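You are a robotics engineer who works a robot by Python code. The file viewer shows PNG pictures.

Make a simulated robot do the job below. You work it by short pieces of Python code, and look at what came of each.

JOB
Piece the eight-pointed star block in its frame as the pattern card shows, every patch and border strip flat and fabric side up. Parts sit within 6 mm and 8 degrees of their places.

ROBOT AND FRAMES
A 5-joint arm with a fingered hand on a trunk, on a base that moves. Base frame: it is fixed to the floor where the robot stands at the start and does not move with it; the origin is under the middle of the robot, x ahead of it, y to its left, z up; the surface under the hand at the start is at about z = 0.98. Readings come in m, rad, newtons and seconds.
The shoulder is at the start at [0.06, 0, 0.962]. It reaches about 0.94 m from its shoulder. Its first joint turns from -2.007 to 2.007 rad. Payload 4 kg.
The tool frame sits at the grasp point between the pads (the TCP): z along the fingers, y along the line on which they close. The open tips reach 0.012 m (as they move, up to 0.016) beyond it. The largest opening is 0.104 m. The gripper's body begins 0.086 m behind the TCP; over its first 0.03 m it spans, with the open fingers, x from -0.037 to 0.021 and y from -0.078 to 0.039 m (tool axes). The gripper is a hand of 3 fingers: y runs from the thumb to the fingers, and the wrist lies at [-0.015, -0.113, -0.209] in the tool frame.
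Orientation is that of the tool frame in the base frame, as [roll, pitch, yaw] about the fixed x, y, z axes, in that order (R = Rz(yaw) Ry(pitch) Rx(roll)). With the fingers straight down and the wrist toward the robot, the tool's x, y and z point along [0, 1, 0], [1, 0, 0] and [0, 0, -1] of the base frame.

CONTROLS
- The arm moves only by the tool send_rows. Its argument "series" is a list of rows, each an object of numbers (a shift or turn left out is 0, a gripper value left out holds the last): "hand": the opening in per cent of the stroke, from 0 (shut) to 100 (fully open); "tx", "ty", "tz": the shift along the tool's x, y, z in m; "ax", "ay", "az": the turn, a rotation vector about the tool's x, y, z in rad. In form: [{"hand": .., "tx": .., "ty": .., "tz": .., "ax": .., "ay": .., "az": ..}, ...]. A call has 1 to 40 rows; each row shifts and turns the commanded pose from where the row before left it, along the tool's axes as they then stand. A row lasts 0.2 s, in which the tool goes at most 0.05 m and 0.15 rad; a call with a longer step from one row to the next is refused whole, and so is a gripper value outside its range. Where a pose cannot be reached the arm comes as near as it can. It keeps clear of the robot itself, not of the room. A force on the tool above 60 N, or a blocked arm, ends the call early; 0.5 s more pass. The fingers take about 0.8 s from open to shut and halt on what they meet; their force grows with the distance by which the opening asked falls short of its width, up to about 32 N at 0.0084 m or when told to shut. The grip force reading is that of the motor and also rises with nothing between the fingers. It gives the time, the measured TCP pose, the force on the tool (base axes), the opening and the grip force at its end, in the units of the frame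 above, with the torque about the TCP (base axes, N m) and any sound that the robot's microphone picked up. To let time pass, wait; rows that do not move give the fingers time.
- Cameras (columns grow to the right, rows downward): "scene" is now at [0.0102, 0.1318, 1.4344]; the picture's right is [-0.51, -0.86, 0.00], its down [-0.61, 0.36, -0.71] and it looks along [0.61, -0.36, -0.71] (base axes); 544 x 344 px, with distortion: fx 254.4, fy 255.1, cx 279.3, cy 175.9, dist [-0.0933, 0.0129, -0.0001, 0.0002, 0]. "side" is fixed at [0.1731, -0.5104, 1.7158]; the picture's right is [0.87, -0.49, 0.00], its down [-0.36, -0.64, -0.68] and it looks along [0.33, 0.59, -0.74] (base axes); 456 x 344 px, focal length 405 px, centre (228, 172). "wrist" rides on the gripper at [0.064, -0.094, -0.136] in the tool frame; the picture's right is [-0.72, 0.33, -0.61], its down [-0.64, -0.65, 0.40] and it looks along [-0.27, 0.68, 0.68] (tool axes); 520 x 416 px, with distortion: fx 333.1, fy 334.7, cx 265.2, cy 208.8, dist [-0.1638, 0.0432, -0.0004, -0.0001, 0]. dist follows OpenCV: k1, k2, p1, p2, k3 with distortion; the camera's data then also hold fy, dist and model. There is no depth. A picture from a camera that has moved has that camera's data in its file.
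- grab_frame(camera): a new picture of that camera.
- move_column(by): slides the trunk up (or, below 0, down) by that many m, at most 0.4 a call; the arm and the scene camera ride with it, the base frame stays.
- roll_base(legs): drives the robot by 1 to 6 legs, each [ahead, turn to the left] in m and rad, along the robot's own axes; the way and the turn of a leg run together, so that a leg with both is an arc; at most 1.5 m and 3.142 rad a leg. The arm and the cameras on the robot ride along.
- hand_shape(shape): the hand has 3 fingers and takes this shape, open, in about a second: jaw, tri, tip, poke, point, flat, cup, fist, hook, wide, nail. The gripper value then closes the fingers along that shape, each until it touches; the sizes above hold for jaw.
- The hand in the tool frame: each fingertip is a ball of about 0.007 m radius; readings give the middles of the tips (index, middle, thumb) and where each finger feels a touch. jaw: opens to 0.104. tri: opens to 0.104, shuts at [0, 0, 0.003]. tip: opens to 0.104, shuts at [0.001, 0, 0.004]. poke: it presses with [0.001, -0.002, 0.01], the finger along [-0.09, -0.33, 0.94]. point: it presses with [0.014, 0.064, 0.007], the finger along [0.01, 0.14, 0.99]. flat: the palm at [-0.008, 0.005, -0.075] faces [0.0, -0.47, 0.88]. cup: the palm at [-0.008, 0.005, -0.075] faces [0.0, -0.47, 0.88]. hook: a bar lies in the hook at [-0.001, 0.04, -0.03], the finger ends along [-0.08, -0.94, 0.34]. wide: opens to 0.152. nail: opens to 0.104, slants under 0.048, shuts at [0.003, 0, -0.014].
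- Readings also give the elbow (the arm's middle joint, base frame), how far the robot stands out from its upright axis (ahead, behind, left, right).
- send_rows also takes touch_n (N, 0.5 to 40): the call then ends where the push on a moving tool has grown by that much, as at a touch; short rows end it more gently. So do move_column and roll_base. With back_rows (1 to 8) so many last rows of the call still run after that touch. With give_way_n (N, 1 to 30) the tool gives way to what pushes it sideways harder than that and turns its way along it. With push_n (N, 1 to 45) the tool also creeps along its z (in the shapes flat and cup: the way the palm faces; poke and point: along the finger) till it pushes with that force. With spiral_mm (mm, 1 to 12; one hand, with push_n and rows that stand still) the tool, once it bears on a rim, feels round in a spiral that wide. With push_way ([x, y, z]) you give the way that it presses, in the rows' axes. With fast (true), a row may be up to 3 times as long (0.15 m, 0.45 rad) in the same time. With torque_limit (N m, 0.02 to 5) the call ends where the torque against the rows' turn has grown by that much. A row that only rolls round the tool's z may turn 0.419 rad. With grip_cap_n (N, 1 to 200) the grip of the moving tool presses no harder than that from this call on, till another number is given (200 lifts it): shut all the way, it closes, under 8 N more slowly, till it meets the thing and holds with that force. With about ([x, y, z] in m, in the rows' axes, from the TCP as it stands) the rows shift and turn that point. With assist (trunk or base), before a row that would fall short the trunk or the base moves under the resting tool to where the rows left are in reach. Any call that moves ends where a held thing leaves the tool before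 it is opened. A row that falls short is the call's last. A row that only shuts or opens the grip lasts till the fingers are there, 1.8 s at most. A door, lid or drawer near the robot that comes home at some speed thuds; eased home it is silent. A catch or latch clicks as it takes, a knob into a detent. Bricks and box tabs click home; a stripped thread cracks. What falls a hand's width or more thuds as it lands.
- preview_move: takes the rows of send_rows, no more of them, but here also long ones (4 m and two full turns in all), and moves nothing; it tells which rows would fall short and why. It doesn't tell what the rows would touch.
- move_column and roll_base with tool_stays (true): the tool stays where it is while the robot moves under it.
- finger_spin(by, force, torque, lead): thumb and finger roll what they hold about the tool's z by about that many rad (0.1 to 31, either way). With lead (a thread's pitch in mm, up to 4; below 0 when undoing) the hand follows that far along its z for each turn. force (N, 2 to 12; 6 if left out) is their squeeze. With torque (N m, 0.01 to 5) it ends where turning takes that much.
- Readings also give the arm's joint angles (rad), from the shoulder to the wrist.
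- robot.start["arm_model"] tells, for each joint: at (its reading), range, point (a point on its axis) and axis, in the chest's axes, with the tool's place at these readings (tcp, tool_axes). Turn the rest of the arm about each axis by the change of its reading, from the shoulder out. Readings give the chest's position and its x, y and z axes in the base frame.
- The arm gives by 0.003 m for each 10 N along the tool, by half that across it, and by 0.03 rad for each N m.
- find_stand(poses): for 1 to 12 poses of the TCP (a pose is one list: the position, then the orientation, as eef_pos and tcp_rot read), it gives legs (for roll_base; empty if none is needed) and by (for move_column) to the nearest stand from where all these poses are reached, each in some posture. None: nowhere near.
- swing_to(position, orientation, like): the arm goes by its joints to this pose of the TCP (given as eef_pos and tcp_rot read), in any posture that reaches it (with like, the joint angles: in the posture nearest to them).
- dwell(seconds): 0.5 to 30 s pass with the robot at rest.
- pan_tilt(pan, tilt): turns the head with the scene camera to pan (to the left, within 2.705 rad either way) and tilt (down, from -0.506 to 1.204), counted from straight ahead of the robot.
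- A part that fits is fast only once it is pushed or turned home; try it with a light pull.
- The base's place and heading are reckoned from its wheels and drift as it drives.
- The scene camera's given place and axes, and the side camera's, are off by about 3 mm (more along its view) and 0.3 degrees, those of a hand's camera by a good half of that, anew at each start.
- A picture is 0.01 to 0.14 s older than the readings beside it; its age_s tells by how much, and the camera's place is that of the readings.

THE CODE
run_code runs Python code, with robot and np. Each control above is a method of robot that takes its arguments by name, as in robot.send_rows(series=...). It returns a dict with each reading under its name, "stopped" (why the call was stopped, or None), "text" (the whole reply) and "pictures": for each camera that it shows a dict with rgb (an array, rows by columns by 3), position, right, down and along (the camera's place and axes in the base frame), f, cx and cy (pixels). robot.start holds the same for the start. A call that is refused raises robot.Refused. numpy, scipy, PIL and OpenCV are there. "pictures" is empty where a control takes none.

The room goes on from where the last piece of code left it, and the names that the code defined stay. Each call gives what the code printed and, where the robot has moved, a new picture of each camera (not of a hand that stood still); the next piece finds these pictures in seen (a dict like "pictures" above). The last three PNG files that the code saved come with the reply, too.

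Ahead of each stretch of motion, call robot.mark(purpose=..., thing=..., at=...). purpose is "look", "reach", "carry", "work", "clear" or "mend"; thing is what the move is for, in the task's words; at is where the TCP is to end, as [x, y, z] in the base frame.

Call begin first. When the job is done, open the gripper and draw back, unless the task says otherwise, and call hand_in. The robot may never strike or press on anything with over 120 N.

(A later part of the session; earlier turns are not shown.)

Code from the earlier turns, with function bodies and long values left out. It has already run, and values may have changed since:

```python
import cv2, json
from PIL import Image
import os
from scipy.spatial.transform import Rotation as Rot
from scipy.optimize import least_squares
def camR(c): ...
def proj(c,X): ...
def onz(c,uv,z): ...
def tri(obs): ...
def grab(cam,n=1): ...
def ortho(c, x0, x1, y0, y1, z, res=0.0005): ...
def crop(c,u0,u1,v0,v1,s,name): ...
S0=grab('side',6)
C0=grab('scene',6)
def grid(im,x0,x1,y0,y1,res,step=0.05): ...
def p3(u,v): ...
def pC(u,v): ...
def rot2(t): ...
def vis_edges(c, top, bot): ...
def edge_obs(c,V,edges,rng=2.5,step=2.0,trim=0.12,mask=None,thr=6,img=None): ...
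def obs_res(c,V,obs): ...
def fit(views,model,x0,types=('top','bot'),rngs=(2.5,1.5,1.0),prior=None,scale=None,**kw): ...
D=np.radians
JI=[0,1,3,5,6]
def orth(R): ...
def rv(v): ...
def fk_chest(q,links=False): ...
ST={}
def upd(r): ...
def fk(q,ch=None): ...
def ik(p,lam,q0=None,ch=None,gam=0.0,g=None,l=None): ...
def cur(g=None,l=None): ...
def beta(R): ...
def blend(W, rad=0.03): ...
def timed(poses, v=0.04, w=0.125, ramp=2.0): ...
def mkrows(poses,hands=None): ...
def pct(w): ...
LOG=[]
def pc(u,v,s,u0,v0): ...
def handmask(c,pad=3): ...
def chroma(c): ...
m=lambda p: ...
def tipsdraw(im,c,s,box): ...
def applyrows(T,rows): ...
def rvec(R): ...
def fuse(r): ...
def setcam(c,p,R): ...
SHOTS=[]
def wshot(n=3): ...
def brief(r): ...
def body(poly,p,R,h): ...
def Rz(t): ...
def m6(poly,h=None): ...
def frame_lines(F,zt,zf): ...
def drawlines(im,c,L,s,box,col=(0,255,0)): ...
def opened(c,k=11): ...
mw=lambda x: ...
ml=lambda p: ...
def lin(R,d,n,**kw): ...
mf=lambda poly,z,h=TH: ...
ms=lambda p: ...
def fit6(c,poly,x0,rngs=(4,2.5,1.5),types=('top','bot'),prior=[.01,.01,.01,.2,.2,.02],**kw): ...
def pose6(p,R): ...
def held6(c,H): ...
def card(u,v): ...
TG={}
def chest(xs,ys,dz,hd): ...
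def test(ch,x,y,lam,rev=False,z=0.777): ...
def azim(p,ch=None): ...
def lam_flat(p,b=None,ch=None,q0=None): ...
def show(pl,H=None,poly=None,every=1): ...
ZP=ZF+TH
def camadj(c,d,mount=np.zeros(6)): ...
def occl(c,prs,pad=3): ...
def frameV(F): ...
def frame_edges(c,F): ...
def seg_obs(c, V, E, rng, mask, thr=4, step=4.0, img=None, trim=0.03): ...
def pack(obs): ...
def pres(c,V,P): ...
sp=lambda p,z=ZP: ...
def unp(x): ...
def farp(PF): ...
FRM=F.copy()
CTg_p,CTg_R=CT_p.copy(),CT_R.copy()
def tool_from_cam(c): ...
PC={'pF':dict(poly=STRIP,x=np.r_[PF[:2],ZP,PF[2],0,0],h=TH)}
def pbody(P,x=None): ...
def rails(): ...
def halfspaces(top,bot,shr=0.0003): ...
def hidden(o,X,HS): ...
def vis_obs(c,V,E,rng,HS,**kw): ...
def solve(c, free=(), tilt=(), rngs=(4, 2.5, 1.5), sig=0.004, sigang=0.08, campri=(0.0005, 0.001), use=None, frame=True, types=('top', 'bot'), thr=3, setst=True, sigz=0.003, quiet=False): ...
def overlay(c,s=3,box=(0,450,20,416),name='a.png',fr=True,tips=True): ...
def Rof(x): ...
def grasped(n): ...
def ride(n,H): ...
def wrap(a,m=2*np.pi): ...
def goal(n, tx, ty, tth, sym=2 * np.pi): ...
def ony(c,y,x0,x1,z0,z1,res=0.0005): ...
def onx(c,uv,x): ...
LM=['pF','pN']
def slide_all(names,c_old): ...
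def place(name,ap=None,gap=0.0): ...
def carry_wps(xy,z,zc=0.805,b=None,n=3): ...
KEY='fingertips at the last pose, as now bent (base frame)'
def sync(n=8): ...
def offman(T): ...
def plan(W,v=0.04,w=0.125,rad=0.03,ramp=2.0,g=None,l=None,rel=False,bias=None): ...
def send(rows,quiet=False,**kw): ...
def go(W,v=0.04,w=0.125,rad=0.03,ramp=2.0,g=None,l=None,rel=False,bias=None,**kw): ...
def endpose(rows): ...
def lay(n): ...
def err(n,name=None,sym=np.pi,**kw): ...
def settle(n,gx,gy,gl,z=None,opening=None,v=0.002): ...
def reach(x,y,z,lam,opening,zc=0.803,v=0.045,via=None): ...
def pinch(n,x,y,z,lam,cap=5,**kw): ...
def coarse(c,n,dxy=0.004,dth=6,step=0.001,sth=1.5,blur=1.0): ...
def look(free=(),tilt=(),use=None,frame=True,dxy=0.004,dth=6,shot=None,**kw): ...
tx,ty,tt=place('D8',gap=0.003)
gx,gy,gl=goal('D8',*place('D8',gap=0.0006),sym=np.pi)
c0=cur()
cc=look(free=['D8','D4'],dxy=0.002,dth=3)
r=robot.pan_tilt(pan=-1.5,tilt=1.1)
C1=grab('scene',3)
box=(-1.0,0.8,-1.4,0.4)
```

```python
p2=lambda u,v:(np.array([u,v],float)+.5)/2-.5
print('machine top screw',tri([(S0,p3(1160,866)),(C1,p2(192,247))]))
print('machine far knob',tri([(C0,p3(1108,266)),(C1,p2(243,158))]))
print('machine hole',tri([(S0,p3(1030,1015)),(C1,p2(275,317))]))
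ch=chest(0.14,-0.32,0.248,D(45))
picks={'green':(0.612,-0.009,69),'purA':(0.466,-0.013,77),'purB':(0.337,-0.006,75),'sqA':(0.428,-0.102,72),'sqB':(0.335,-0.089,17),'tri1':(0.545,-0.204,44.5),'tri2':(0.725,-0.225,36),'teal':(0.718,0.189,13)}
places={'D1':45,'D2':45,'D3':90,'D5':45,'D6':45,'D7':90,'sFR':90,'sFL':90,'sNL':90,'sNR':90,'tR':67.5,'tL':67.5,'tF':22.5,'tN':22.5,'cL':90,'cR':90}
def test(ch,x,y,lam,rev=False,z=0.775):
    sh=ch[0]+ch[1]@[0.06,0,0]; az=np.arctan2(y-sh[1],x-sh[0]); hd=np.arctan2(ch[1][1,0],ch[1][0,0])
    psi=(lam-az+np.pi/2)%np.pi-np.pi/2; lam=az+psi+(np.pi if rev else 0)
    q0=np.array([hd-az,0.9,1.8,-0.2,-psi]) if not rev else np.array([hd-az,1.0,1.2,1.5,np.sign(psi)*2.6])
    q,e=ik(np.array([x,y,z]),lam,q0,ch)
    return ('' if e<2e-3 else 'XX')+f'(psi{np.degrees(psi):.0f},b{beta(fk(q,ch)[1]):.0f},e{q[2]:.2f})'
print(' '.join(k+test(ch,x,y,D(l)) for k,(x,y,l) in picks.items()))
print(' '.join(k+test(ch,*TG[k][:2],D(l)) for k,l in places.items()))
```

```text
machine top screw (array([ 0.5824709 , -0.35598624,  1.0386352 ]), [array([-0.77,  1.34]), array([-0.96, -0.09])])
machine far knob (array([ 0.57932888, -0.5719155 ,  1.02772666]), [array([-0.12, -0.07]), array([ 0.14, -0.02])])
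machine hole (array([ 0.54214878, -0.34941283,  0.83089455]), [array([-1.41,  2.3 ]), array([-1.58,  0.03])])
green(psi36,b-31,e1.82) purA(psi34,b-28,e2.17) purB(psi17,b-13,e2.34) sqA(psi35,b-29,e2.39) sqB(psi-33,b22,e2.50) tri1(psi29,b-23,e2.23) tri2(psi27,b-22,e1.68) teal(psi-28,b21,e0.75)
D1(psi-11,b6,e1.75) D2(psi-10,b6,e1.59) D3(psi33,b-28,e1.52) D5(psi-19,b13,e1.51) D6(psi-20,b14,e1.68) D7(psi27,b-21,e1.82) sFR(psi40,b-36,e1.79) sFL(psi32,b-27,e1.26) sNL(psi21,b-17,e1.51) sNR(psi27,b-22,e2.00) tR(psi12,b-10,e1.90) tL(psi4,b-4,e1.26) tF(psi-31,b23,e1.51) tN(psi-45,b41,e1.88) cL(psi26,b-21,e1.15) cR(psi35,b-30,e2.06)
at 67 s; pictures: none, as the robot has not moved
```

```python
robot.mark(purpose='clear',thing='second navy diamond',at=[0.45,0.13,1.11])
c0=cur()
pl=plan([(c0[0],c0[1],0.83,c0[3]),(0.45,0.125,1.11,D(14),54)],v=0.048,rad=0.03); print(pl['Q'][-1].round(2),pl['Q'][:,2].max())
r=send(pl['rows'])
assert not r['stopped']
robot.mark(purpose='reach',thing='purple diamond',at=[0.466,-0.013,0.78])
r=robot.roll_base(legs=[[0,-1.307],[0.375,0],[0,2.092]]); fuse(r); brief(r); print(r['text'])
r=robot.pan_tilt(pan=0.0,tilt=1.05)
```

```text
[-0.27 -0.04  2.42  0.12  0.03] 2.5310564632950876
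t=69.2 stop=None G=[0.4492 0.1254 1.1111] lam=14.07 gam=-0.07 beta=1.2 F=[0.0, 0.4, -1.7] gap=0.0566 gf=0.1 idx=[-0.0001  0.0349  0.0041] th=[ 0.0004 -0.0367  0.0028] chestz=1.2103
    cmd-act [ 0.8 -0.4 -0.2] [-0.4 -1.3 -1.2]
t=75.9 stop=stopped in leg 2: the robot was blocked (the scanner: something stands in the base's way); the commanded pose is now the measured one G=[ 0.2554 -0.4472  1.1124] lam=-60.42 gam=-0.02 beta=1.2 F=[-0.5, 1.0, 0.0] gap=0.0566 gf=0.0 idx=[-0.0001  0.0349  0.0041] th=[ 0.0004 -0.0367  0.0028] chestz=1.2121
    {'stops so far': 1, 'stopped in leg 2': "the robot was blocked (the scanner: something stands in the base's way); the commanded pose is now the measured one"}
t: 75.9
eef_pos: [0.2545, -0.4472, 1.115]
tcp_rot: [3.141, -0.021, 0.517]
force: [-0.5, 1.0, 0.0]
wrist_torque: [-0.02, 0.02, 0.02]
finger_gap: 0.0566
gripper_force: 0.0
shape: tip
fingertips: [[-0.0001, 0.0349, 0.0041], [-0.0087, -0.0038, -0.0483], [0.0004, -0.0367, 0.0028]]
joint angles: [-0.272, -0.049, 0.0, 2.417, 0.0, 0.127, 0.035]
elbow: [0.041, -0.1236, 1.5517]
trunk travel left (down, up): [-0.724, 0.266]
robot x, y, heading: [0.0155, -0.0456, -1.296]
stands out: [0.503, 0.286, 0.326, 0.326]
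chest position: [0.0137, -0.0478, 1.2121]
chest axes: [[0.2683, -0.9633, 0.0], [0.9633, 0.2683, -0.0001], [0.0001, 0.0, 1.0]]
head pan, tilt: [-1.499, 1.098]
stops so far: 1
stopped in leg 2: the robot was blocked (the scanner: something stands in the base's way); the commanded pose is now the measured one
at 78 s; pictures: scene, wrist, side
```

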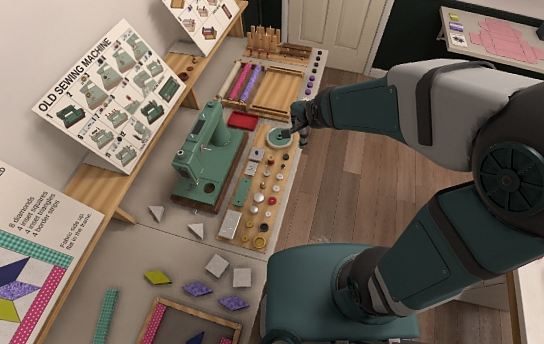

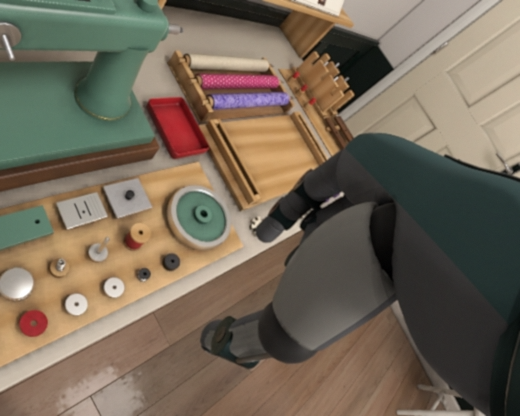

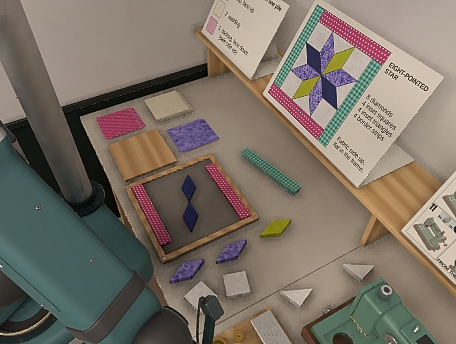

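```python
fs=sorted(os.listdir('pics')); print(len(fs),fs[:8],fs[-8:])
C2=grab('scene',3); print({k:v for k,v in C2.items() if k in('position','along')})
crop(C2,180,544,120,344,4,'a.png')
print(LOG[-1][-200:])
for nm,c in (('C2',C2),('C1',C1),('C0',C0),('S0',S0)):
    print(nm,[proj(c,[x,y,z])[0].round(0).tolist() for x,y,z in((0.3,-0.17,0),(0.3,-0.17,0.4),(0.3,-0.17,0.7),(0.3,-0.35,0),(0.3,-0.5,0))])
```

```text
470 ['000_scene.json', '000_scene.png', '000_side.json', '000_side.png', '000_wrist.json', '000_wrist.png', '001_scene.json', '001_scene.png'] ['210_wrist.json', '210_wrist.png', '212_scene.json', '212_scene.png', '212_side.json', '212_side.png', '212_wrist.json', '212_wrist.png']
{'position': array([ 0.1817, -0.0075,  1.6633]), 'along': array([ 0.1334, -0.4781, -0.8681])}
0.001]
stands out: [0.503, 0.286, 0.326, 0.326]
chest position: [-0.0001, -0.0009, 1.2103]
chest axes: [[1.0, 0.0, -0.0001], [0.0, 1.0, -0.0001], [0.0001, 0.0001, 1.0]]
head pan, tilt: [-1.499, 1.098]
C2 [[268.0, 284.0], [264.0, 274.0], [260.0, 261.0], [276.0, 256.0], [282.0, 234.0]]
C1 [[227.0, 251.0], [213.0, 236.0], [195.0, 218.0], [231.0, 224.0], [235.0, 203.0]]
C0 [[301.0, 315.0], [307.0, 286.0], [315.0, 250.0], [328.0, 297.0], [349.0, 283.0]]
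S0 [[213.0, 412.0], [210.0, 380.0], [206.0, 344.0], [237.0, 464.0], [261.0, 513.0]]
at 78 s; pictures: a.png
```

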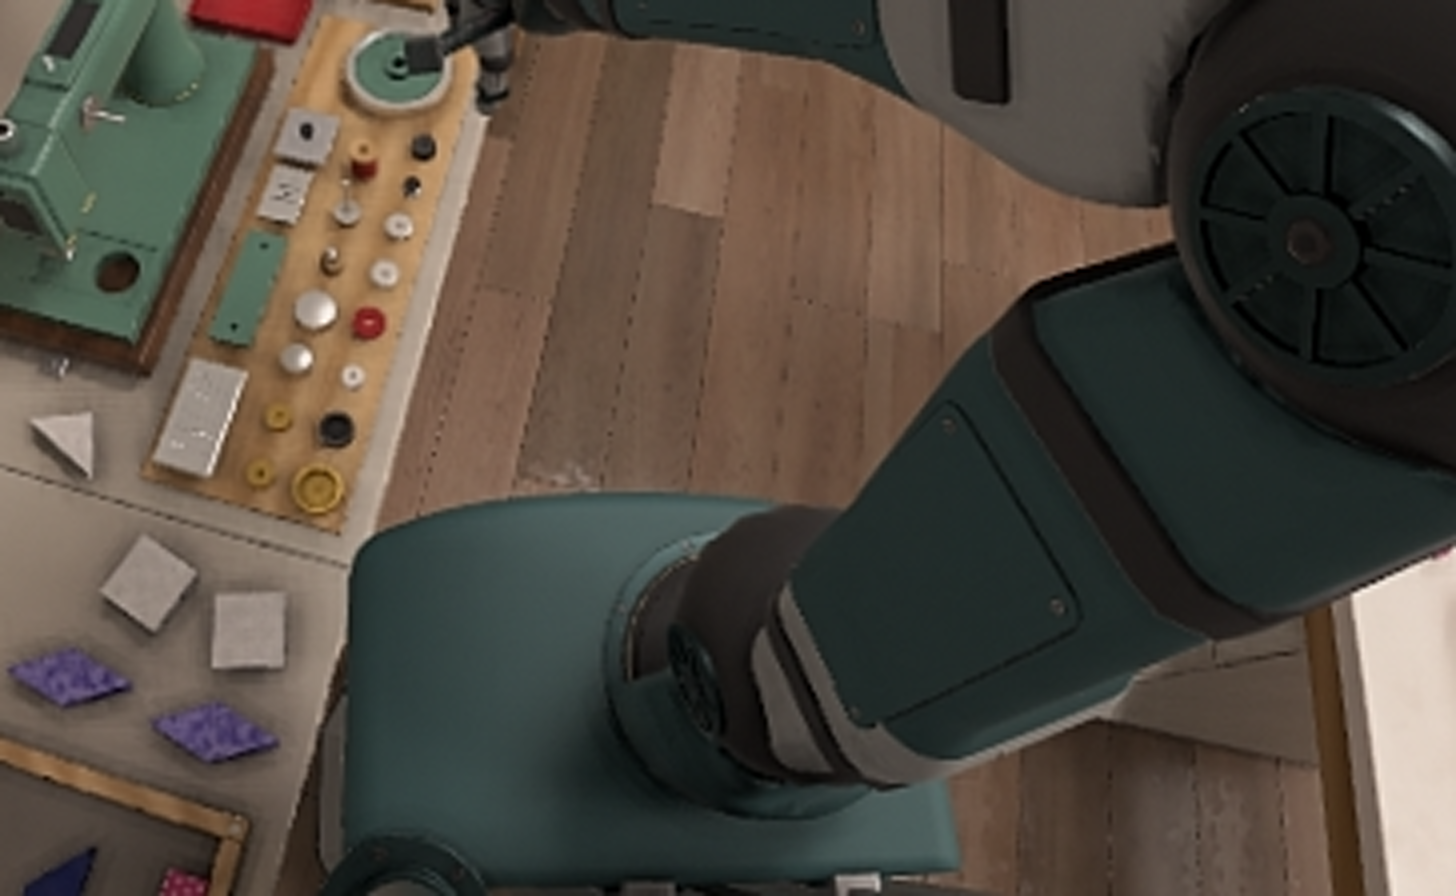

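```python
sc=[f for f in fs if f.endswith('scene.json')]
print(json.load(open('pics/'+sc[-1])))
ims=[]
for f in [sc[k] for k in (12,20,27,len(sc)-8)]:
    j=json.load(open('pics/'+f)); c={k:(np.array(v) if isinstance(v,list) else v) for k,v in j.items()}; c['rgb']=np.array(Image.open('pics/'+f.replace('json','png')))[...,:3]
    im=cv2.resize(c['rgb'][200:344,230:430],None,fx=4,fy=4,interpolation=cv2.INTER_CUBIC).copy()
    drawlines(im,c,[(np.array([0.3,-0.17,0]),np.array([0.3,-0.17,0.72]))],4,(230,430,200,344)); cv2.putText(im,f,(5,20),0,0.6,(255,255,0),1); ims.append(im)
Image.fromarray(np.vstack([np.hstack(ims[:2]),np.hstack(ims[2:])])).save('a.png')
sd=[f for f in fs if f.endswith('side.png')]
a=np.array(Image.open('pics/'+sd[25]))[150:344,0:230,:3]; b=grab('side',2)['rgb'][150:344,0:230]
Image.fromarray(cv2.resize(np.hstack([a,b]),None,fx=4,fy=4,interpolation=cv2.INTER_CUBIC)).save('b.png')
```

```text
{'position': [0.1817, -0.0075, 1.6633], 'right': [-0.9632, -0.2689, 0.0001], 'down': [-0.2335, 0.8361, -0.4964], 'along': [0.1334, -0.4781, -0.8681], 'f': 254.4, 'cx': 279.3, 'cy': 175.9, 'fy': 255.1, 'dist': [-0.0933, 0.0129, -0.0001, 0.0002, 0], 'model': 'radial', 'age_s': 0.03}
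at 78 s; pictures: a.png, b.png
```

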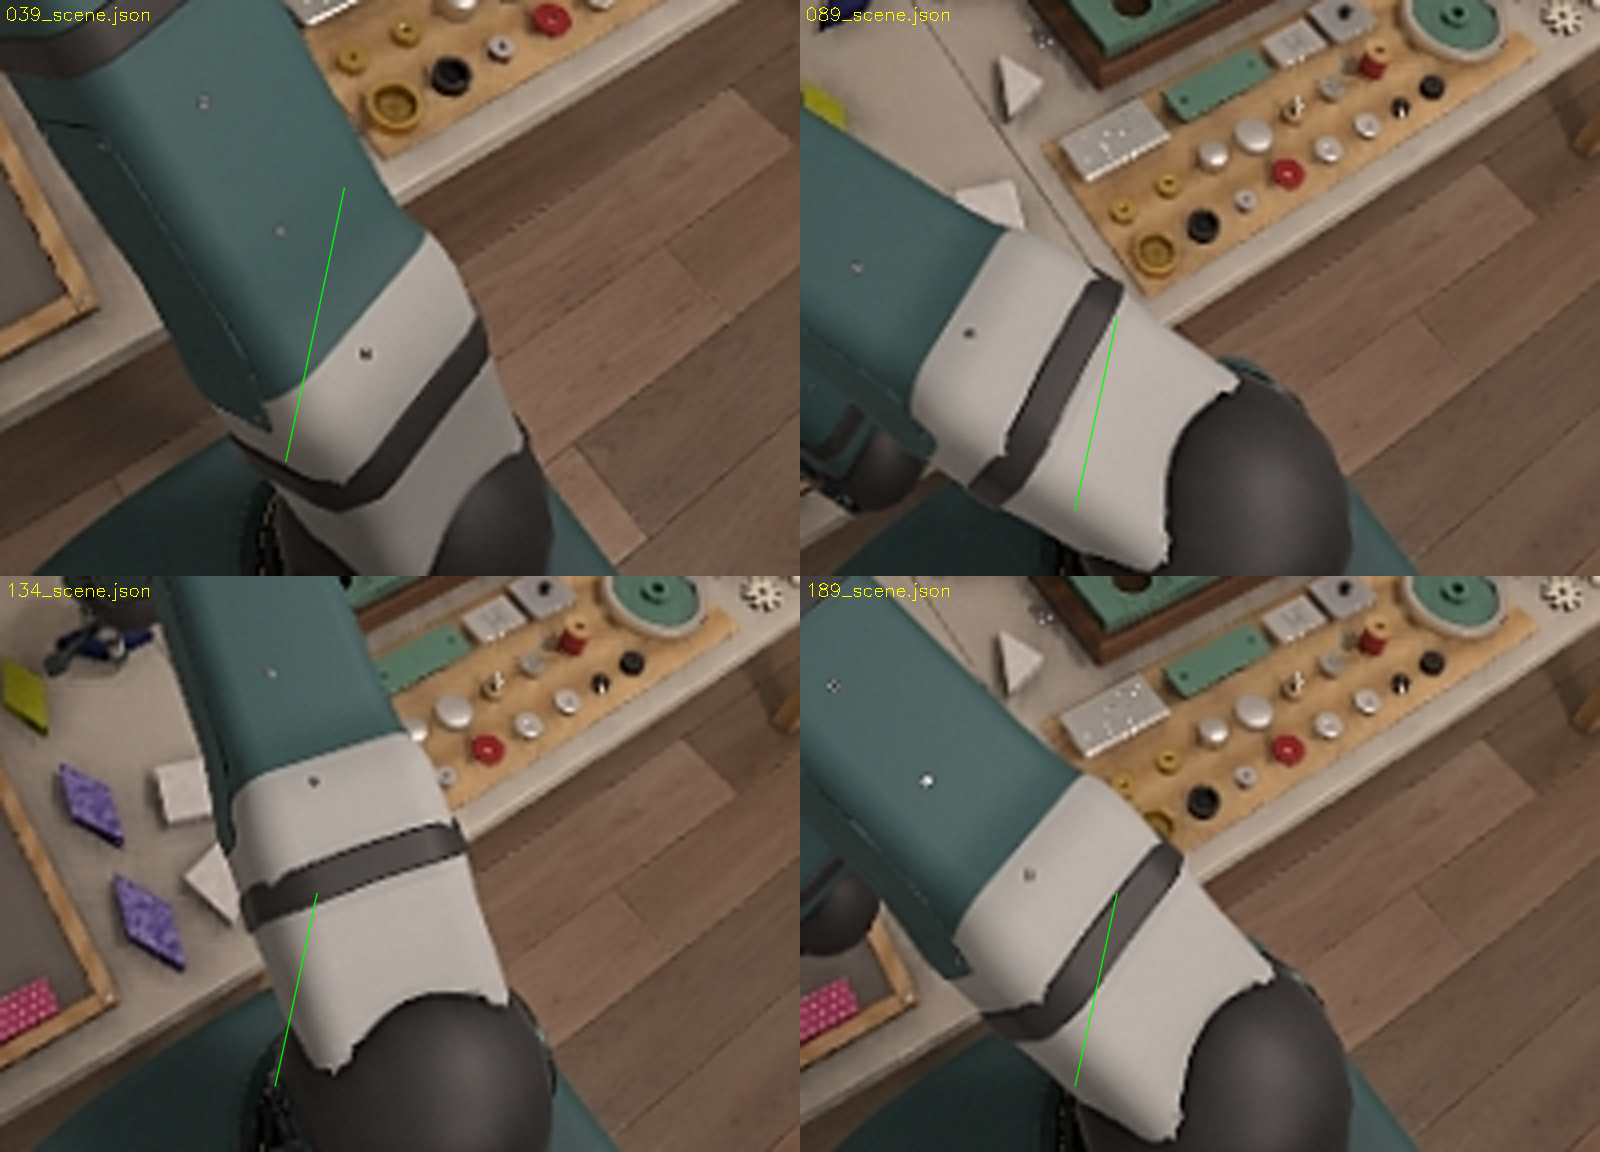

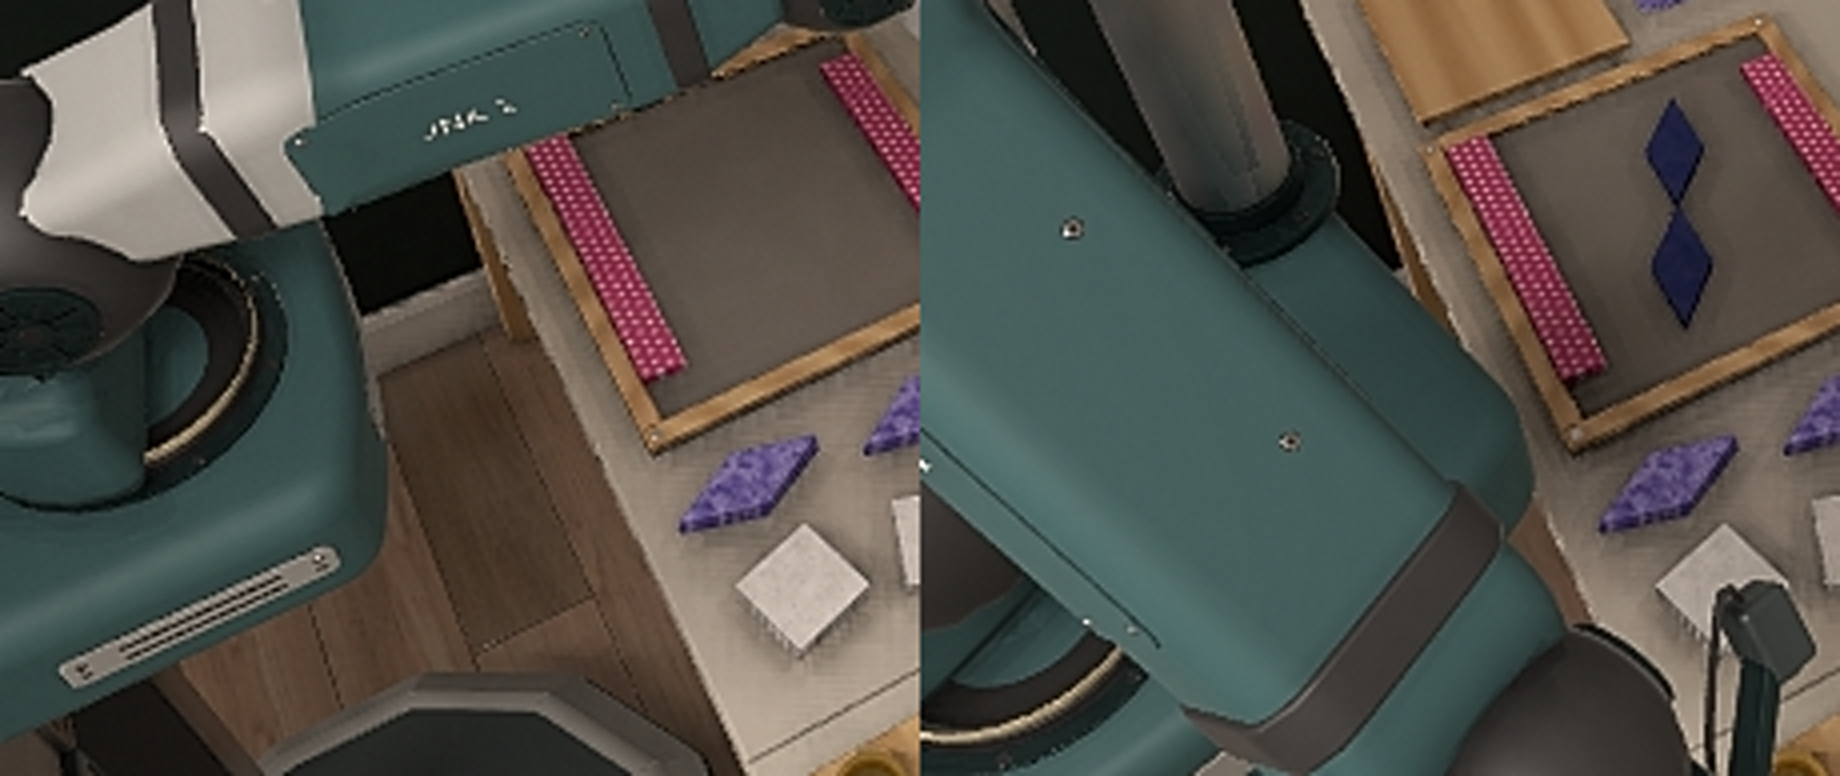

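```python
C2=grab('scene',8)
crop(C2,240,300,250,330,14,'a.png')
print('left leg foot',onz(S0,[p3(388,703)],0).round(3),'right leg foot',onz(C1,[p2(500,216)],0).round(3),onz(C0,[p3(1322,658)],0).round(3))
print('table right corner',onz(C1,[p2(494,38)],0.76).round(3),'left corner',onz(S0,[p3(243,350)],0.76).round(3))
print('base rim in side pic',onz(S0,[pc(425,672,4,0,150),pc(565,678,4,0,150),pc(690,745,4,0,150),pc(262,765,4,0,150)],0.3).round(3))
r_=robot.find_stand(poses=[[0.466,-0.013,0.78,*Rot.from_matrix(fk(ik(np.array([0.466,-0.013,0.778]),D(77),np.array([0,0.9,1.8,-0.2,-0.6]),chest(0.14,-0.32,0.248,D(45)))[0],chest(0.14,-0.32,0.248,D(45)))[1]).as_euler('xyz')]])
print(r_['text'])
```

```text
left leg foot [[0.296 0.735 0.   ]] right leg foot [[ 0.305 -1.37   0.   ]] [[ 0.301 -1.357  0.   ]]
table right corner [[ 0.254 -1.411  0.76 ]] left corner [[0.262 0.759 0.76 ]]
base rim in side pic [[ 0.081  0.219  0.3  ]
 [ 0.188  0.153  0.3  ]
 [ 0.261  0.045  0.3  ]
 [-0.067  0.208  0.3  ]]
legs: None
by: None
at 78 s; pictures: scene, wrist, side, a.png
```

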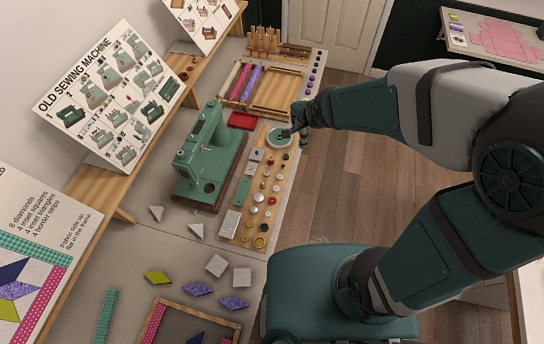

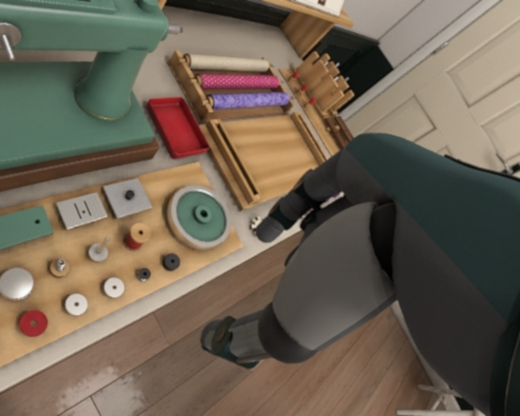

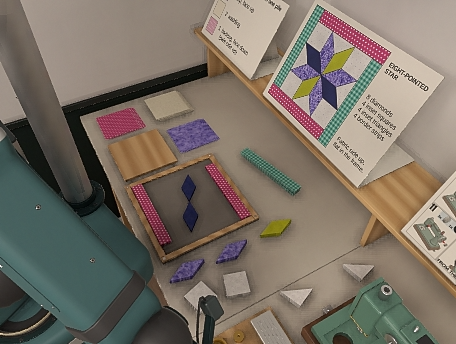

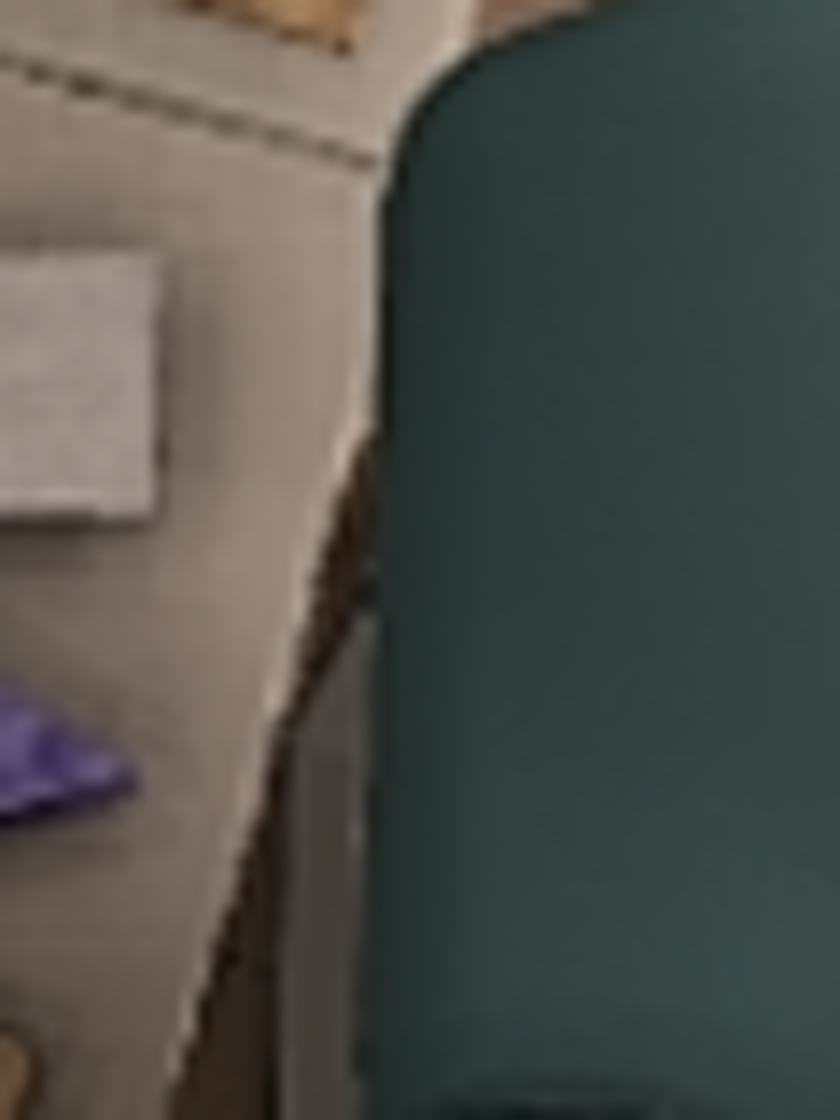

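```python
robot.mark(purpose='mend',thing='way round to the right-hand stand',at=[0.466,-0.013,0.78])
r=robot.roll_base(legs=[[0,-0.80]]); fuse(r); brief(r); print(r['robot x, y, heading'],r['chest position'])
C3=grab('scene',4); print(C3['position'])
u=proj(C3,[0.3,-0.17,0.2])[0]; print(u)
box=(150,350,200,344); im=crop(C3,*box,6,'a.png').copy()
drawlines(im,C3,[(np.array([0.28,-0.17,0]),np.array([0.28,-0.17,0.72]))],6,box); Image.fromarray(im).save('a.png')
```

```text
t=83.4 stop=stopped in leg 1: the robot was blocked (the scanner: something stands in the base's way); the commanded pose is now the measured one G=[ 0.1214 -0.5021  1.1117] lam=-78.35 gam=-0.02 beta=1.2 F=[-0.4, 0.3, 0.0] gap=0.0566 gf=0.0 idx=[-0.0001  0.0349  0.0041] th=[ 0.0004 -0.0367  0.0028] chestz=1.2121
    {'stops so far': 2, 'stopped in leg 1': "the robot was blocked (the scanner: something stands in the base's way); the commanded pose is now the measured one"}
[0.0165, -0.0487, -1.609] [0.0137, -0.0479, 1.2121]
[ 0.186  -0.0612  1.6633]
[257.0171376  295.94448651]
at 83 s; pictures: scene, wrist, side, a.png
```

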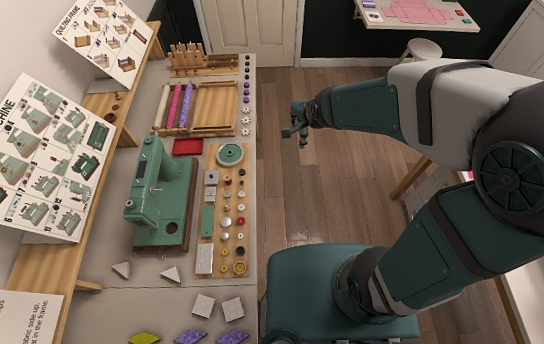

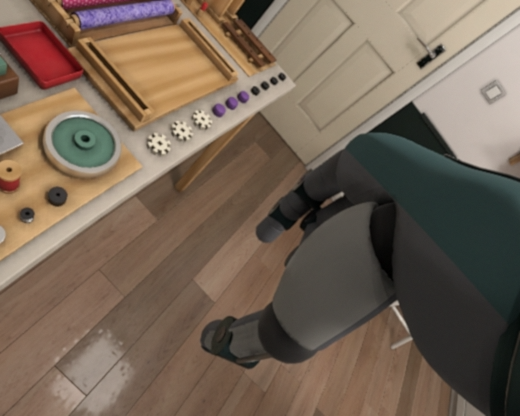

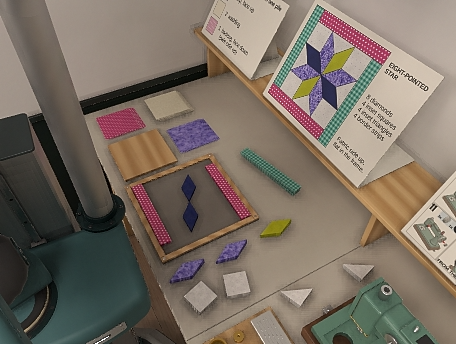

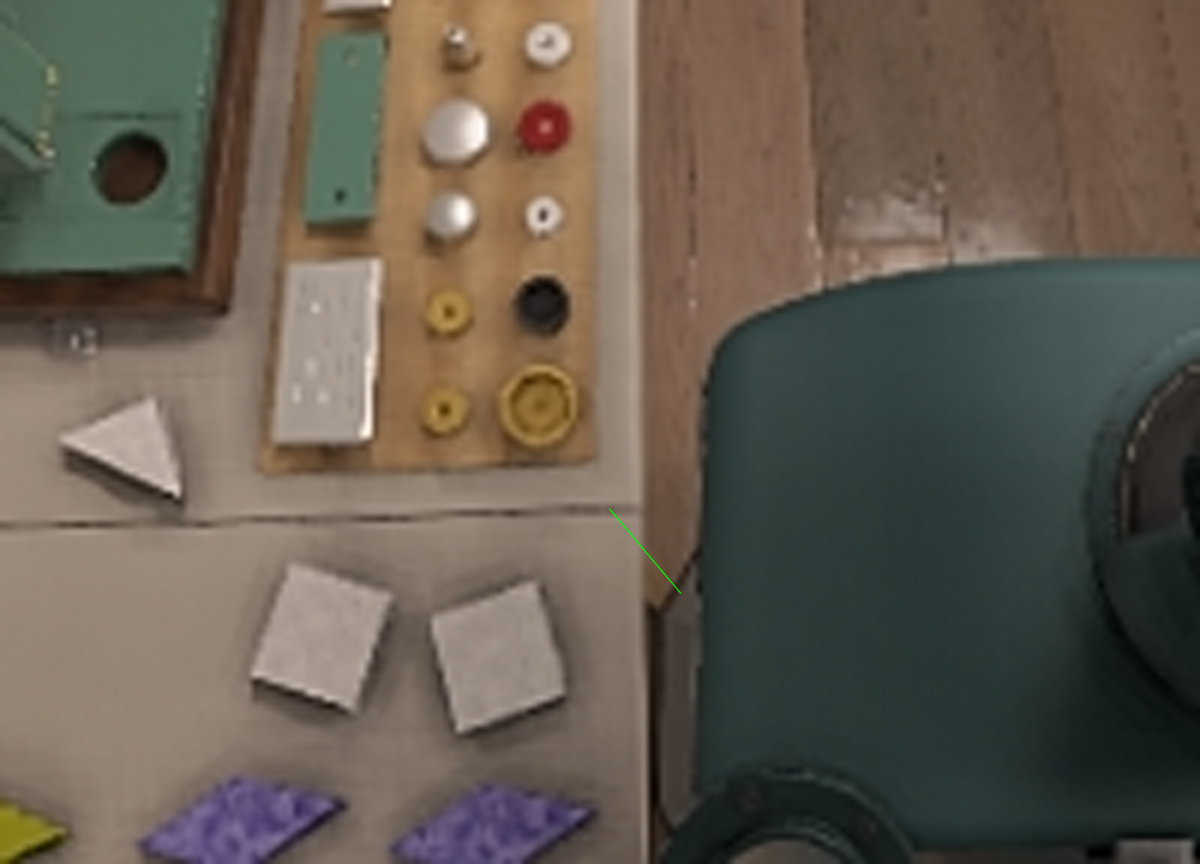

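```python
C3=grab('scene',12)
box=(245,285,255,325); a=C3['rgb'][box[2]:box[3],box[0]:box[1]].astype(float)
a=np.clip((a-20)*2.0,0,255).astype(np.uint8); a=cv2.resize(a,None,fx=14,fy=14,interpolation=cv2.INTER_CUBIC)
S3=grab('side',8); b=np.clip((S3['rgb'][246:344,130:200].astype(float)-10)*2,0,255).astype(np.uint8); b=cv2.resize(b,None,fx=10,fy=10,interpolation=cv2.INTER_CUBIC)
Image.fromarray(np.hstack([a,b])).save('a.png')
print(onz(C3,[pc(655,610,6,150,200),pc(700,550,6,150,200),pc(657,800,6,150,200)],0.3).round(3))
print([C3['rgb'][v,260].tolist() for v in range(270,302,3)])
```

```text
[[ 0.284 -0.138  0.3  ]
 [ 0.246 -0.183  0.3  ]
 [ 0.283  0.002  0.3  ]]
[[119, 90, 72], [118, 89, 72], [115, 89, 72], [108, 83, 67], [105, 81, 65], [103, 80, 65], [103, 79, 64], [96, 72, 57], [99, 75, 57], [99, 76, 56], [69, 53, 39]]
at 83 s; pictures: a.png
```

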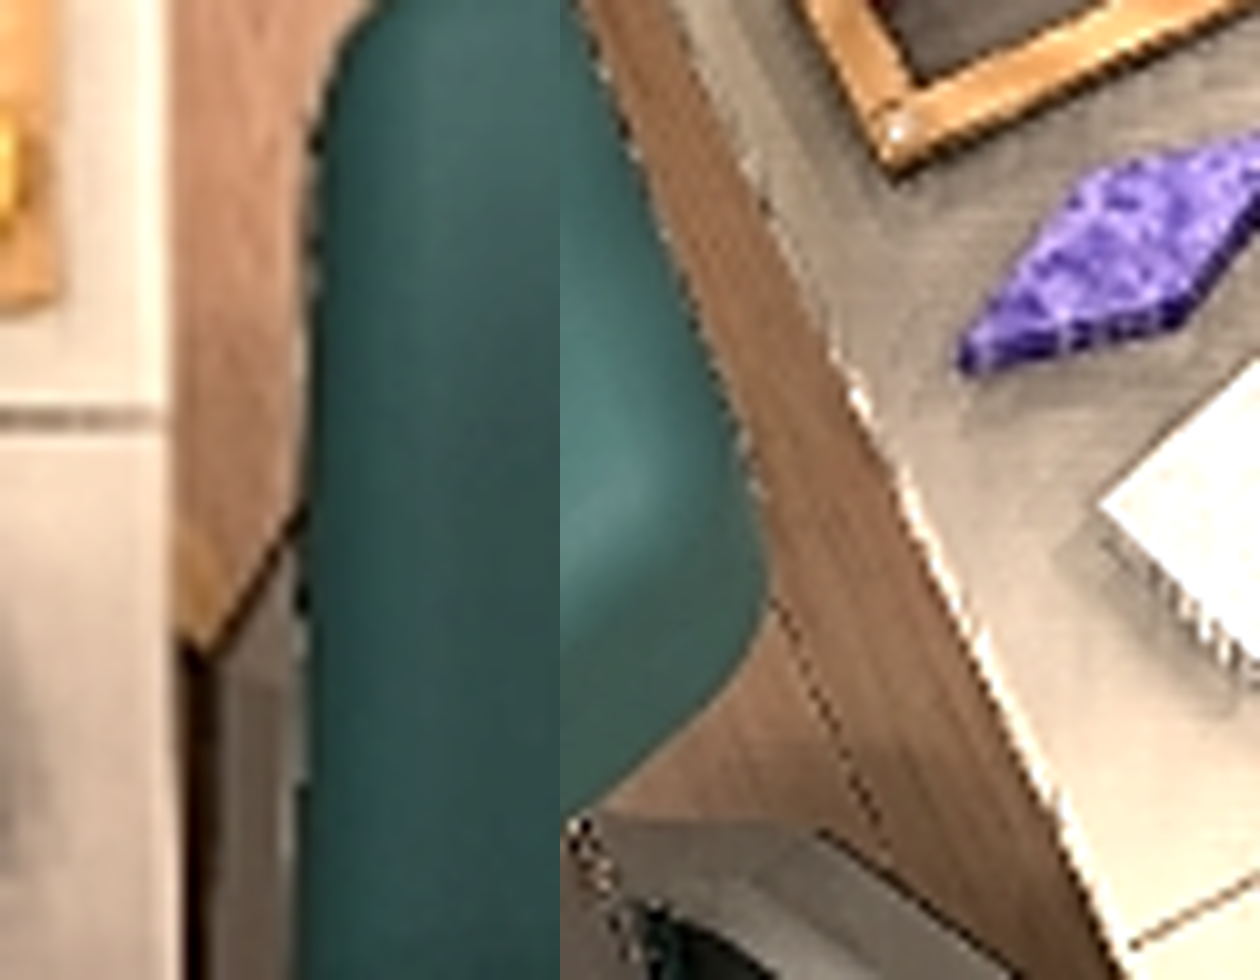

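```python
def maxr(ch,az,psi):
    sh=ch[0]+ch[1]@[0.06,0,0]; lo,hi=0.5,0.9
    for i in range(8):
        m_=(lo+hi)/2
        if 'XX' in test(ch,sh[0]+m_*np.cos(az),sh[1]+m_*np.sin(az),az+psi): hi=m_
        else: lo=m_
    return lo
for dz in (0.1,0.15,0.2,0.25): print(dz,[round(maxr(chest(0.1,-0.37,dz,D(45)),D(45),D(ps)),3) for ps in(-30,0,30)])
for xs,ys,dz in [(0.06,-0.335,0.15),(0.09,-0.37,0.15),(0.12,-0.40,0.12)]:
    ch=chest(xs,ys,dz,D(45)); print(xs,ys,dz,'base',ch[0][:2].round(3),'leg dist',np.linalg.norm(ch[0][:2]-[0.285,-0.185]).round(3))
    print('  ',' '.join(k+test(ch,x,y,D(l)) for k,(x,y,l) in picks.items()))
    print('  ',' '.join(k+test(ch,*TG[k][:2],D(l)) for k,l in places.items()))
    print('   rev',' '.join(k+test(ch,*TG[k][:2],D(places[k]),True) for k in('tR','tN')),' '.join(k+test(ch,*picks[k][:2],D(picks[k][2]),True) for k in('tri1',)))
```

```text
0.1 [0.838, 0.806, 0.828]
0.15 [0.828, 0.8, 0.82]
0.2 [0.816, 0.789, 0.808]
0.25 [0.798, 0.773, 0.791]
0.06 -0.335 0.15 base [ 0.018 -0.377] leg dist 0.329
   green(psi38,b-34,e1.72) purA(psi39,b-34,e2.15) purB(psi25,b-20,e2.37) sqA(psi40,b-35,e2.41) sqB(psi-25,b16,e2.55) tri1(psi29,b-24,e2.16) tri2(psi27,b-22,e1.49) tealXX(psi-26,b21,e0.21)
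   D1(psi-5,b3,e1.65) D2(psi-5,b3,e1.46) D3(psi38,b-34,e1.46) D5(psi-13,b9,e1.41) D6(psi-14,b9,e1.60) D7(psi33,b-27,e1.81) sFR(psi44,b-43,e1.76) sFL(psi37,b-32,e1.16) sNL(psi27,b-22,e1.48) sNR(psi34,b-28,e2.01) tR(psi18,b-14,e1.83) tL(psi9,b-7,e1.14) tF(psi-26,b19,e1.36) tN(psi-39,b32,e1.88) cL(psi31,b-26,e1.05) cR(psi41,b-38,e2.06)
   rev tRXX(psi18,b-13,e0.21) tNXX(psi-39,b22,e0.21) tri1(psi29,b-27,e0.91)
0.09 -0.37 0.15 base [ 0.048 -0.412] leg dist 0.329
   green(psi34,b-29,e1.71) purA(psi33,b-28,e2.13) purB(psi19,b-15,e2.32) sqA(psi34,b-28,e2.39) sqB(psi-32,b22,e2.56) tri1(psi24,b-19,e2.20) tri2(psi23,b-18,e1.57) tealXX(psi-29,b24,e0.21)
   D1(psi-9,b6,e1.62) D2(psi-9,b5,e1.43) D3(psi34,b-29,e1.37) D5(psi-17,b12,e1.34) D6(psi-18,b12,e1.54) D7(psi29,b-23,e1.73) sFR(psi40,b-37,e1.70) sFL(psi33,b-28,e1.05) sNL(psi23,b-19,e1.36) sNR(psi29,b-24,e1.94) tR(psi14,b-11,e1.79) tL(psi6,b-5,e1.03) tF(psi-30,b23,e1.35) tN(psi-43,b38,e1.84) cL(psi28,b-23,e0.90) cR(psi37,b-32,e2.01)
   rev tRXX(psi14,b-9,e0.21) tNXX(psi-43,b21,e0.21) tri1(psi24,b-21,e1.12)
0.12 -0.4 0.12 base [ 0.078 -0.442] leg dist 0.331
   green(psi31,b-25,e1.74) purA(psi29,b-23,e2.13) purB(psi14,b-11,e2.31) sqA(psi28,b-22,e2.42) sqBXX(psi-38,b27,e2.57) tri1(psi20,b-15,e2.27) tri2(psi20,b-16,e1.68) tealXX(psi-32,b25,e0.21)
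   D1(psi-13,b8,e1.62) D2(psi-12,b8,e1.43) D3(psi31,b-26,e1.33) D5(psi-20,b14,e1.32) D6(psi-22,b15,e1.52) D7(psi25,b-20,e1.68) sFR(psi37,b-32,e1.68) sFL(psi30,b-25,e0.98) sNL(psi20,b-16,e1.29) sNR(psi25,b-20,e1.90) tR(psi10,b-8,e1.77) tL(psi2,b-3,e0.97) tF(psi-33,b26,e1.38) tN(psi-46,b44,e1.85) cL(psi25,b-20,e0.79) cR(psi32,b-27,e1.99)
   rev tRXX(psi10,b-6,e0.21) tNXX(psi-46,b21,e0.21) tri1(psi20,b-16,e1.30)
at 83 s; pictures: none, as the robot has not moved
```

```python
robot.mark(purpose='mend',thing='way round the table leg',at=[0.466,-0.013,0.78])
r=robot.roll_base(legs=[[-0.06,0],[0,-0.60],[0.463,1.428],[0,1.567]]); fuse(r); brief(r); print(r['robot x, y, heading'],r['chest position'],r['chest axes'])
```

```text
t=89.0 stop=stopped in leg 2: the robot was blocked (the scanner: something stands in the base's way); the commanded pose is now the measured one G=[-0.007  -0.4536  1.1114] lam=-94.46 gam=-0.00 beta=1.2 F=[-0.5, 0.2, -0.4] gap=0.0566 gf=0.0 idx=[-0.0001  0.0349  0.0041] th=[ 0.0004 -0.0367  0.0028] chestz=1.2109
    {'stops so far': 3, 'stopped in leg 2': "the robot was blocked (the scanner: something stands in the base's way); the commanded pose is now the measured one"}
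[0.0194, 0.014, -1.891] [0.0149, 0.0123, 1.2109] [[-0.316, -0.9488, 0.0], [0.9488, -0.316, -0.0001], [0.0001, 0.0, 1.0]]
at 89 s; pictures: scene, wrist, side
```

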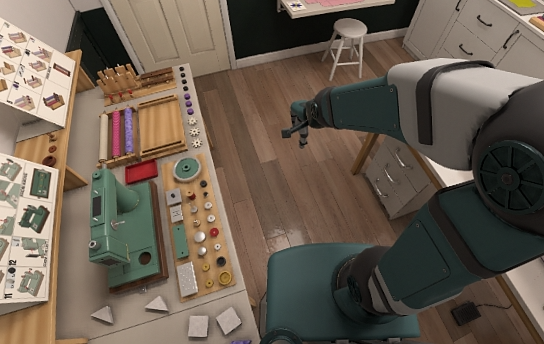

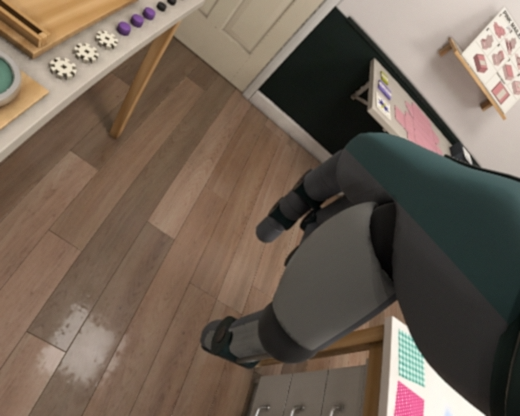

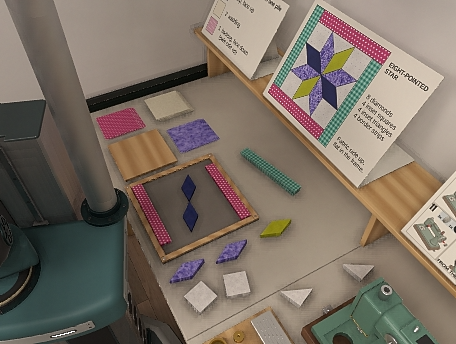

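```python
C4=grab('scene',2); print('pedal',onz(C4,[[452,308],[457,325],[480,305]],0.02).round(2),'other leg',onz(C4,[[352,172]],0).round(2))
LEG=np.array([[0.285,-0.145],[0.285,-0.165],[0.285,-0.185],[0.325,-0.145],[0.325,-0.185]])
def clear(x,y,h):
    q=(LEG-[x,y])@rot2(h); d1=np.linalg.norm(q,axis=1)-0.275
    d2=np.hypot(np.maximum(np.abs(q[:,0])-0.055,0),np.maximum(np.abs(q[:,1])-0.326,0))
    return min(d1.min(),d2.min())
print([round(clear(*p_),3) for p_ in((0.0137,-0.0478,-1.299),(0.0137,-0.0479,-1.612),(0.0149,0.0123,-1.892))])
def simlegs(legs,x,y,h):
    for a,t in legs:
        m_=[]
        for k in range(40):
            h+=t/80; x+=a/40*np.cos(h); y+=a/40*np.sin(h); h+=t/80; m_.append(clear(x,y,h))
        print([a,t],'->',round(x,3),round(y,3),round(np.degrees(h),1),'min clear',round(min(m_),3))
legs=[[0,1.2],[-0.08,0],[0,-1.32],[0.52,1.15],[0,1.64],[0.05,0]]
simlegs(legs,0.0149,0.0123,-1.892)
```

```text
pedal [[-0.82  0.26  0.02]
 [-0.8   0.36  0.02]
 [-1.    0.32  0.02]] other leg [[-0.66 -0.81  0.  ]]
[np.float64(0.013), np.float64(0.013), np.float64(0.009)]
[0, 1.2] -> 0.015 0.012 -39.6 min clear 0.018
[-0.08, 0] -> -0.047 0.063 -39.6 min clear 0.04
[0, -1.32] -> -0.047 0.063 -115.3 min clear 0.061
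[0.52, 1.15] -> 0.019 -0.424 -49.4 min clear 0.031
[0, 1.64] -> 0.019 -0.424 44.6 min clear 0.028
[0.05, 0] -> 0.055 -0.389 44.6 min clear 0.033
at 89 s; pictures: none, as the robot has not moved
```

```python
legs=[[0,1.2],[-0.09,0],[0,-1.32],[0.535,1.15],[0,1.65],[0.055,0]]
simlegs(legs,0.0149,0.0123,-1.892)
r=robot.roll_base(legs=legs); fuse(r); brief(r); print(r['robot x, y, heading'],r['chest position'],r['chest axes'])
```

```text
[0, 1.2] -> 0.015 0.012 -39.6 min clear 0.018
[-0.09, 0] -> -0.054 0.07 -39.6 min clear 0.04
[0, -1.32] -> -0.054 0.07 -115.3 min clear 0.071
[0.535, 1.15] -> 0.013 -0.432 -49.4 min clear 0.04
[0, 1.65] -> 0.013 -0.432 45.1 min clear 0.037
[0.055, 0] -> 0.052 -0.393 45.1 min clear 0.037
t=104.4 stop=None G=[0.2981 0.0045 1.1114] lam=56.16 gam=-0.05 beta=1.2 F=[-0.4, 0.6, 0.0] gap=0.0566 gf=0.0 idx=[-0.0001  0.0349  0.0041] th=[ 0.0004 -0.0367  0.0028] chestz=1.21
    {'stops so far': 3, 'cut short': 'leg 4'}
[0.0509, -0.3911, 0.738] [0.0507, -0.3905, 1.21] [[0.7406, 0.6719, -0.0002], [-0.6719, 0.7406, -0.0002], [0.0, 0.0002, 1.0]]
at 104 s; pictures: scene, wrist, side
```

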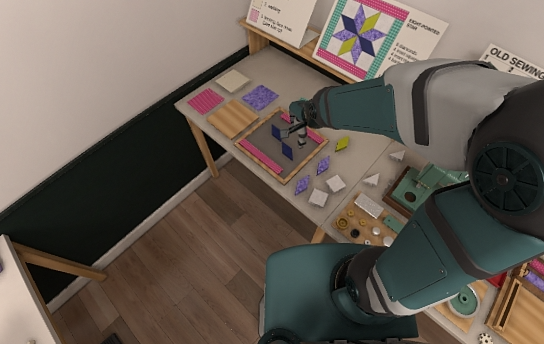

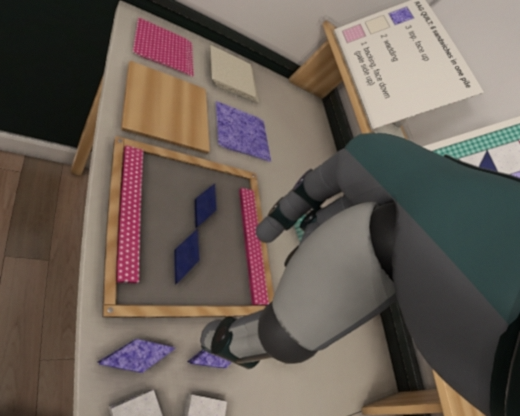

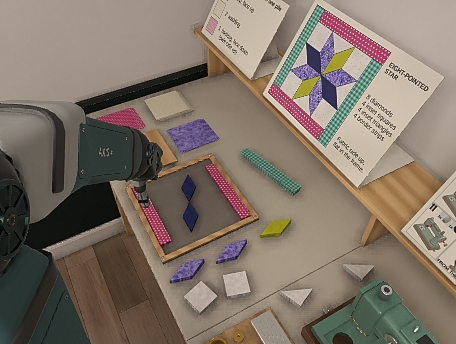

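```python
ODO=dict(R=np.eye(3),t=np.zeros(3))
def upd(r):
    A,t=ODO['R'],ODO['t']
    ST['r']=r; ST['p']=A@np.array(r['eef_pos'],float)+t; ST['R']=A@Rot.from_euler('xyz',r['tcp_rot']).as_matrix()
    ST['q']=np.array(r['joint angles'])[JI]; ST['cp']=A@np.array(r['chest position'],float)+t; ST['cR']=A@orth(np.array(r['chest axes']).T)
    ST['tips']=np.array(r['fingertips']); return r
def tool_from_cam(c):
    R=camR(c).T@CTg_R; return ODO['R']@(c['position']-R@CTg_p)+ODO['t'],ODO['R']@R
def worldcam(c):
    c=dict(c); c['position']=ODO['R']@c['position']+ODO['t']
    for k in('right','down','along'): c[k]=ODO['R']@c[k]
    return c
def sync(n=6):
    rs=np.random.RandomState(1); data=[]
    for i in range(n):
        d=rs.randn(3); d*=(1.45 if i%2 else 0.02)/np.linalg.norm(d); a=rs.randn(3); a*=1.4/np.linalg.norm(a)
        row=dict(zip(('tx','ty','tz','ax','ay','az'),map(float,np.r_[d,a*(0 if i%2 else 1)])))
        data.append((row,np.array(robot.preview_move(series=[row])[KEY])@ODO['R'].T+ODO['t']))
    def f(x):
        T=(x[:3],rv(x[3:6])@ST['R']); tp=x[6:].reshape(3,3); r_=[]
        for row,obs in data:
            p,R=applyrows(T,[row]); r_.append((p+tp@R.T-obs).ravel())
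        return np.r_[np.concatenate(r_)/0.0003,(x[6:]-ST['tips'].ravel())/0.001]
    s=least_squares(f,np.r_[ST['p'],0,0,0,ST['tips'].ravel()])
    ST['cmd']=(s.x[:3],rv(s.x[3:6])@ST['R'])
    print('cmd-actual',((s.x[:3]-ST['p'])*1000).round(1),(s.x[3:6]*1000).round(1),'rms',np.sqrt(np.mean(s.fun**2)).round(2))
def mark(purpose,thing,at): robot.mark(purpose=purpose,thing=thing,at=[round(float(v),4) for v in ODO['R'].T@(np.array(at,float)-ODO['t'])])
def shift_odo(dR,dt):
    # world = dR*old + dt
    ODO['R']=dR@ODO['R']; ODO['t']=dR@ODO['t']+dt
    for a,b in(('p','R'),('cp','cR')): ST[a]=dR@ST[a]+dt; ST[b]=dR@ST[b]
    if 'cmd' in ST: ST['cmd']=(dR@ST['cmd'][0]+dt,dR@ST['cmd'][1])
WB=wshot(4)
crop(WB,80,300,120,416,4,'b.png')
sq=np.array([[1,1],[-1,1],[-1,-1]]); SCR=np.c_[sq*(FRM[3]/2+0.008)@rot2(FRM[2]).T+FRM[:2],[0.7745]*3]
print(proj(WB,SCR).round(1)); overlay(WB,s=4,box=(80,300,120,416))
```

```text
[[249.3 172.8]
 [114.1 136.5]
 [102.2 306.5]]
at 104 s; pictures: b.png, a.png
```

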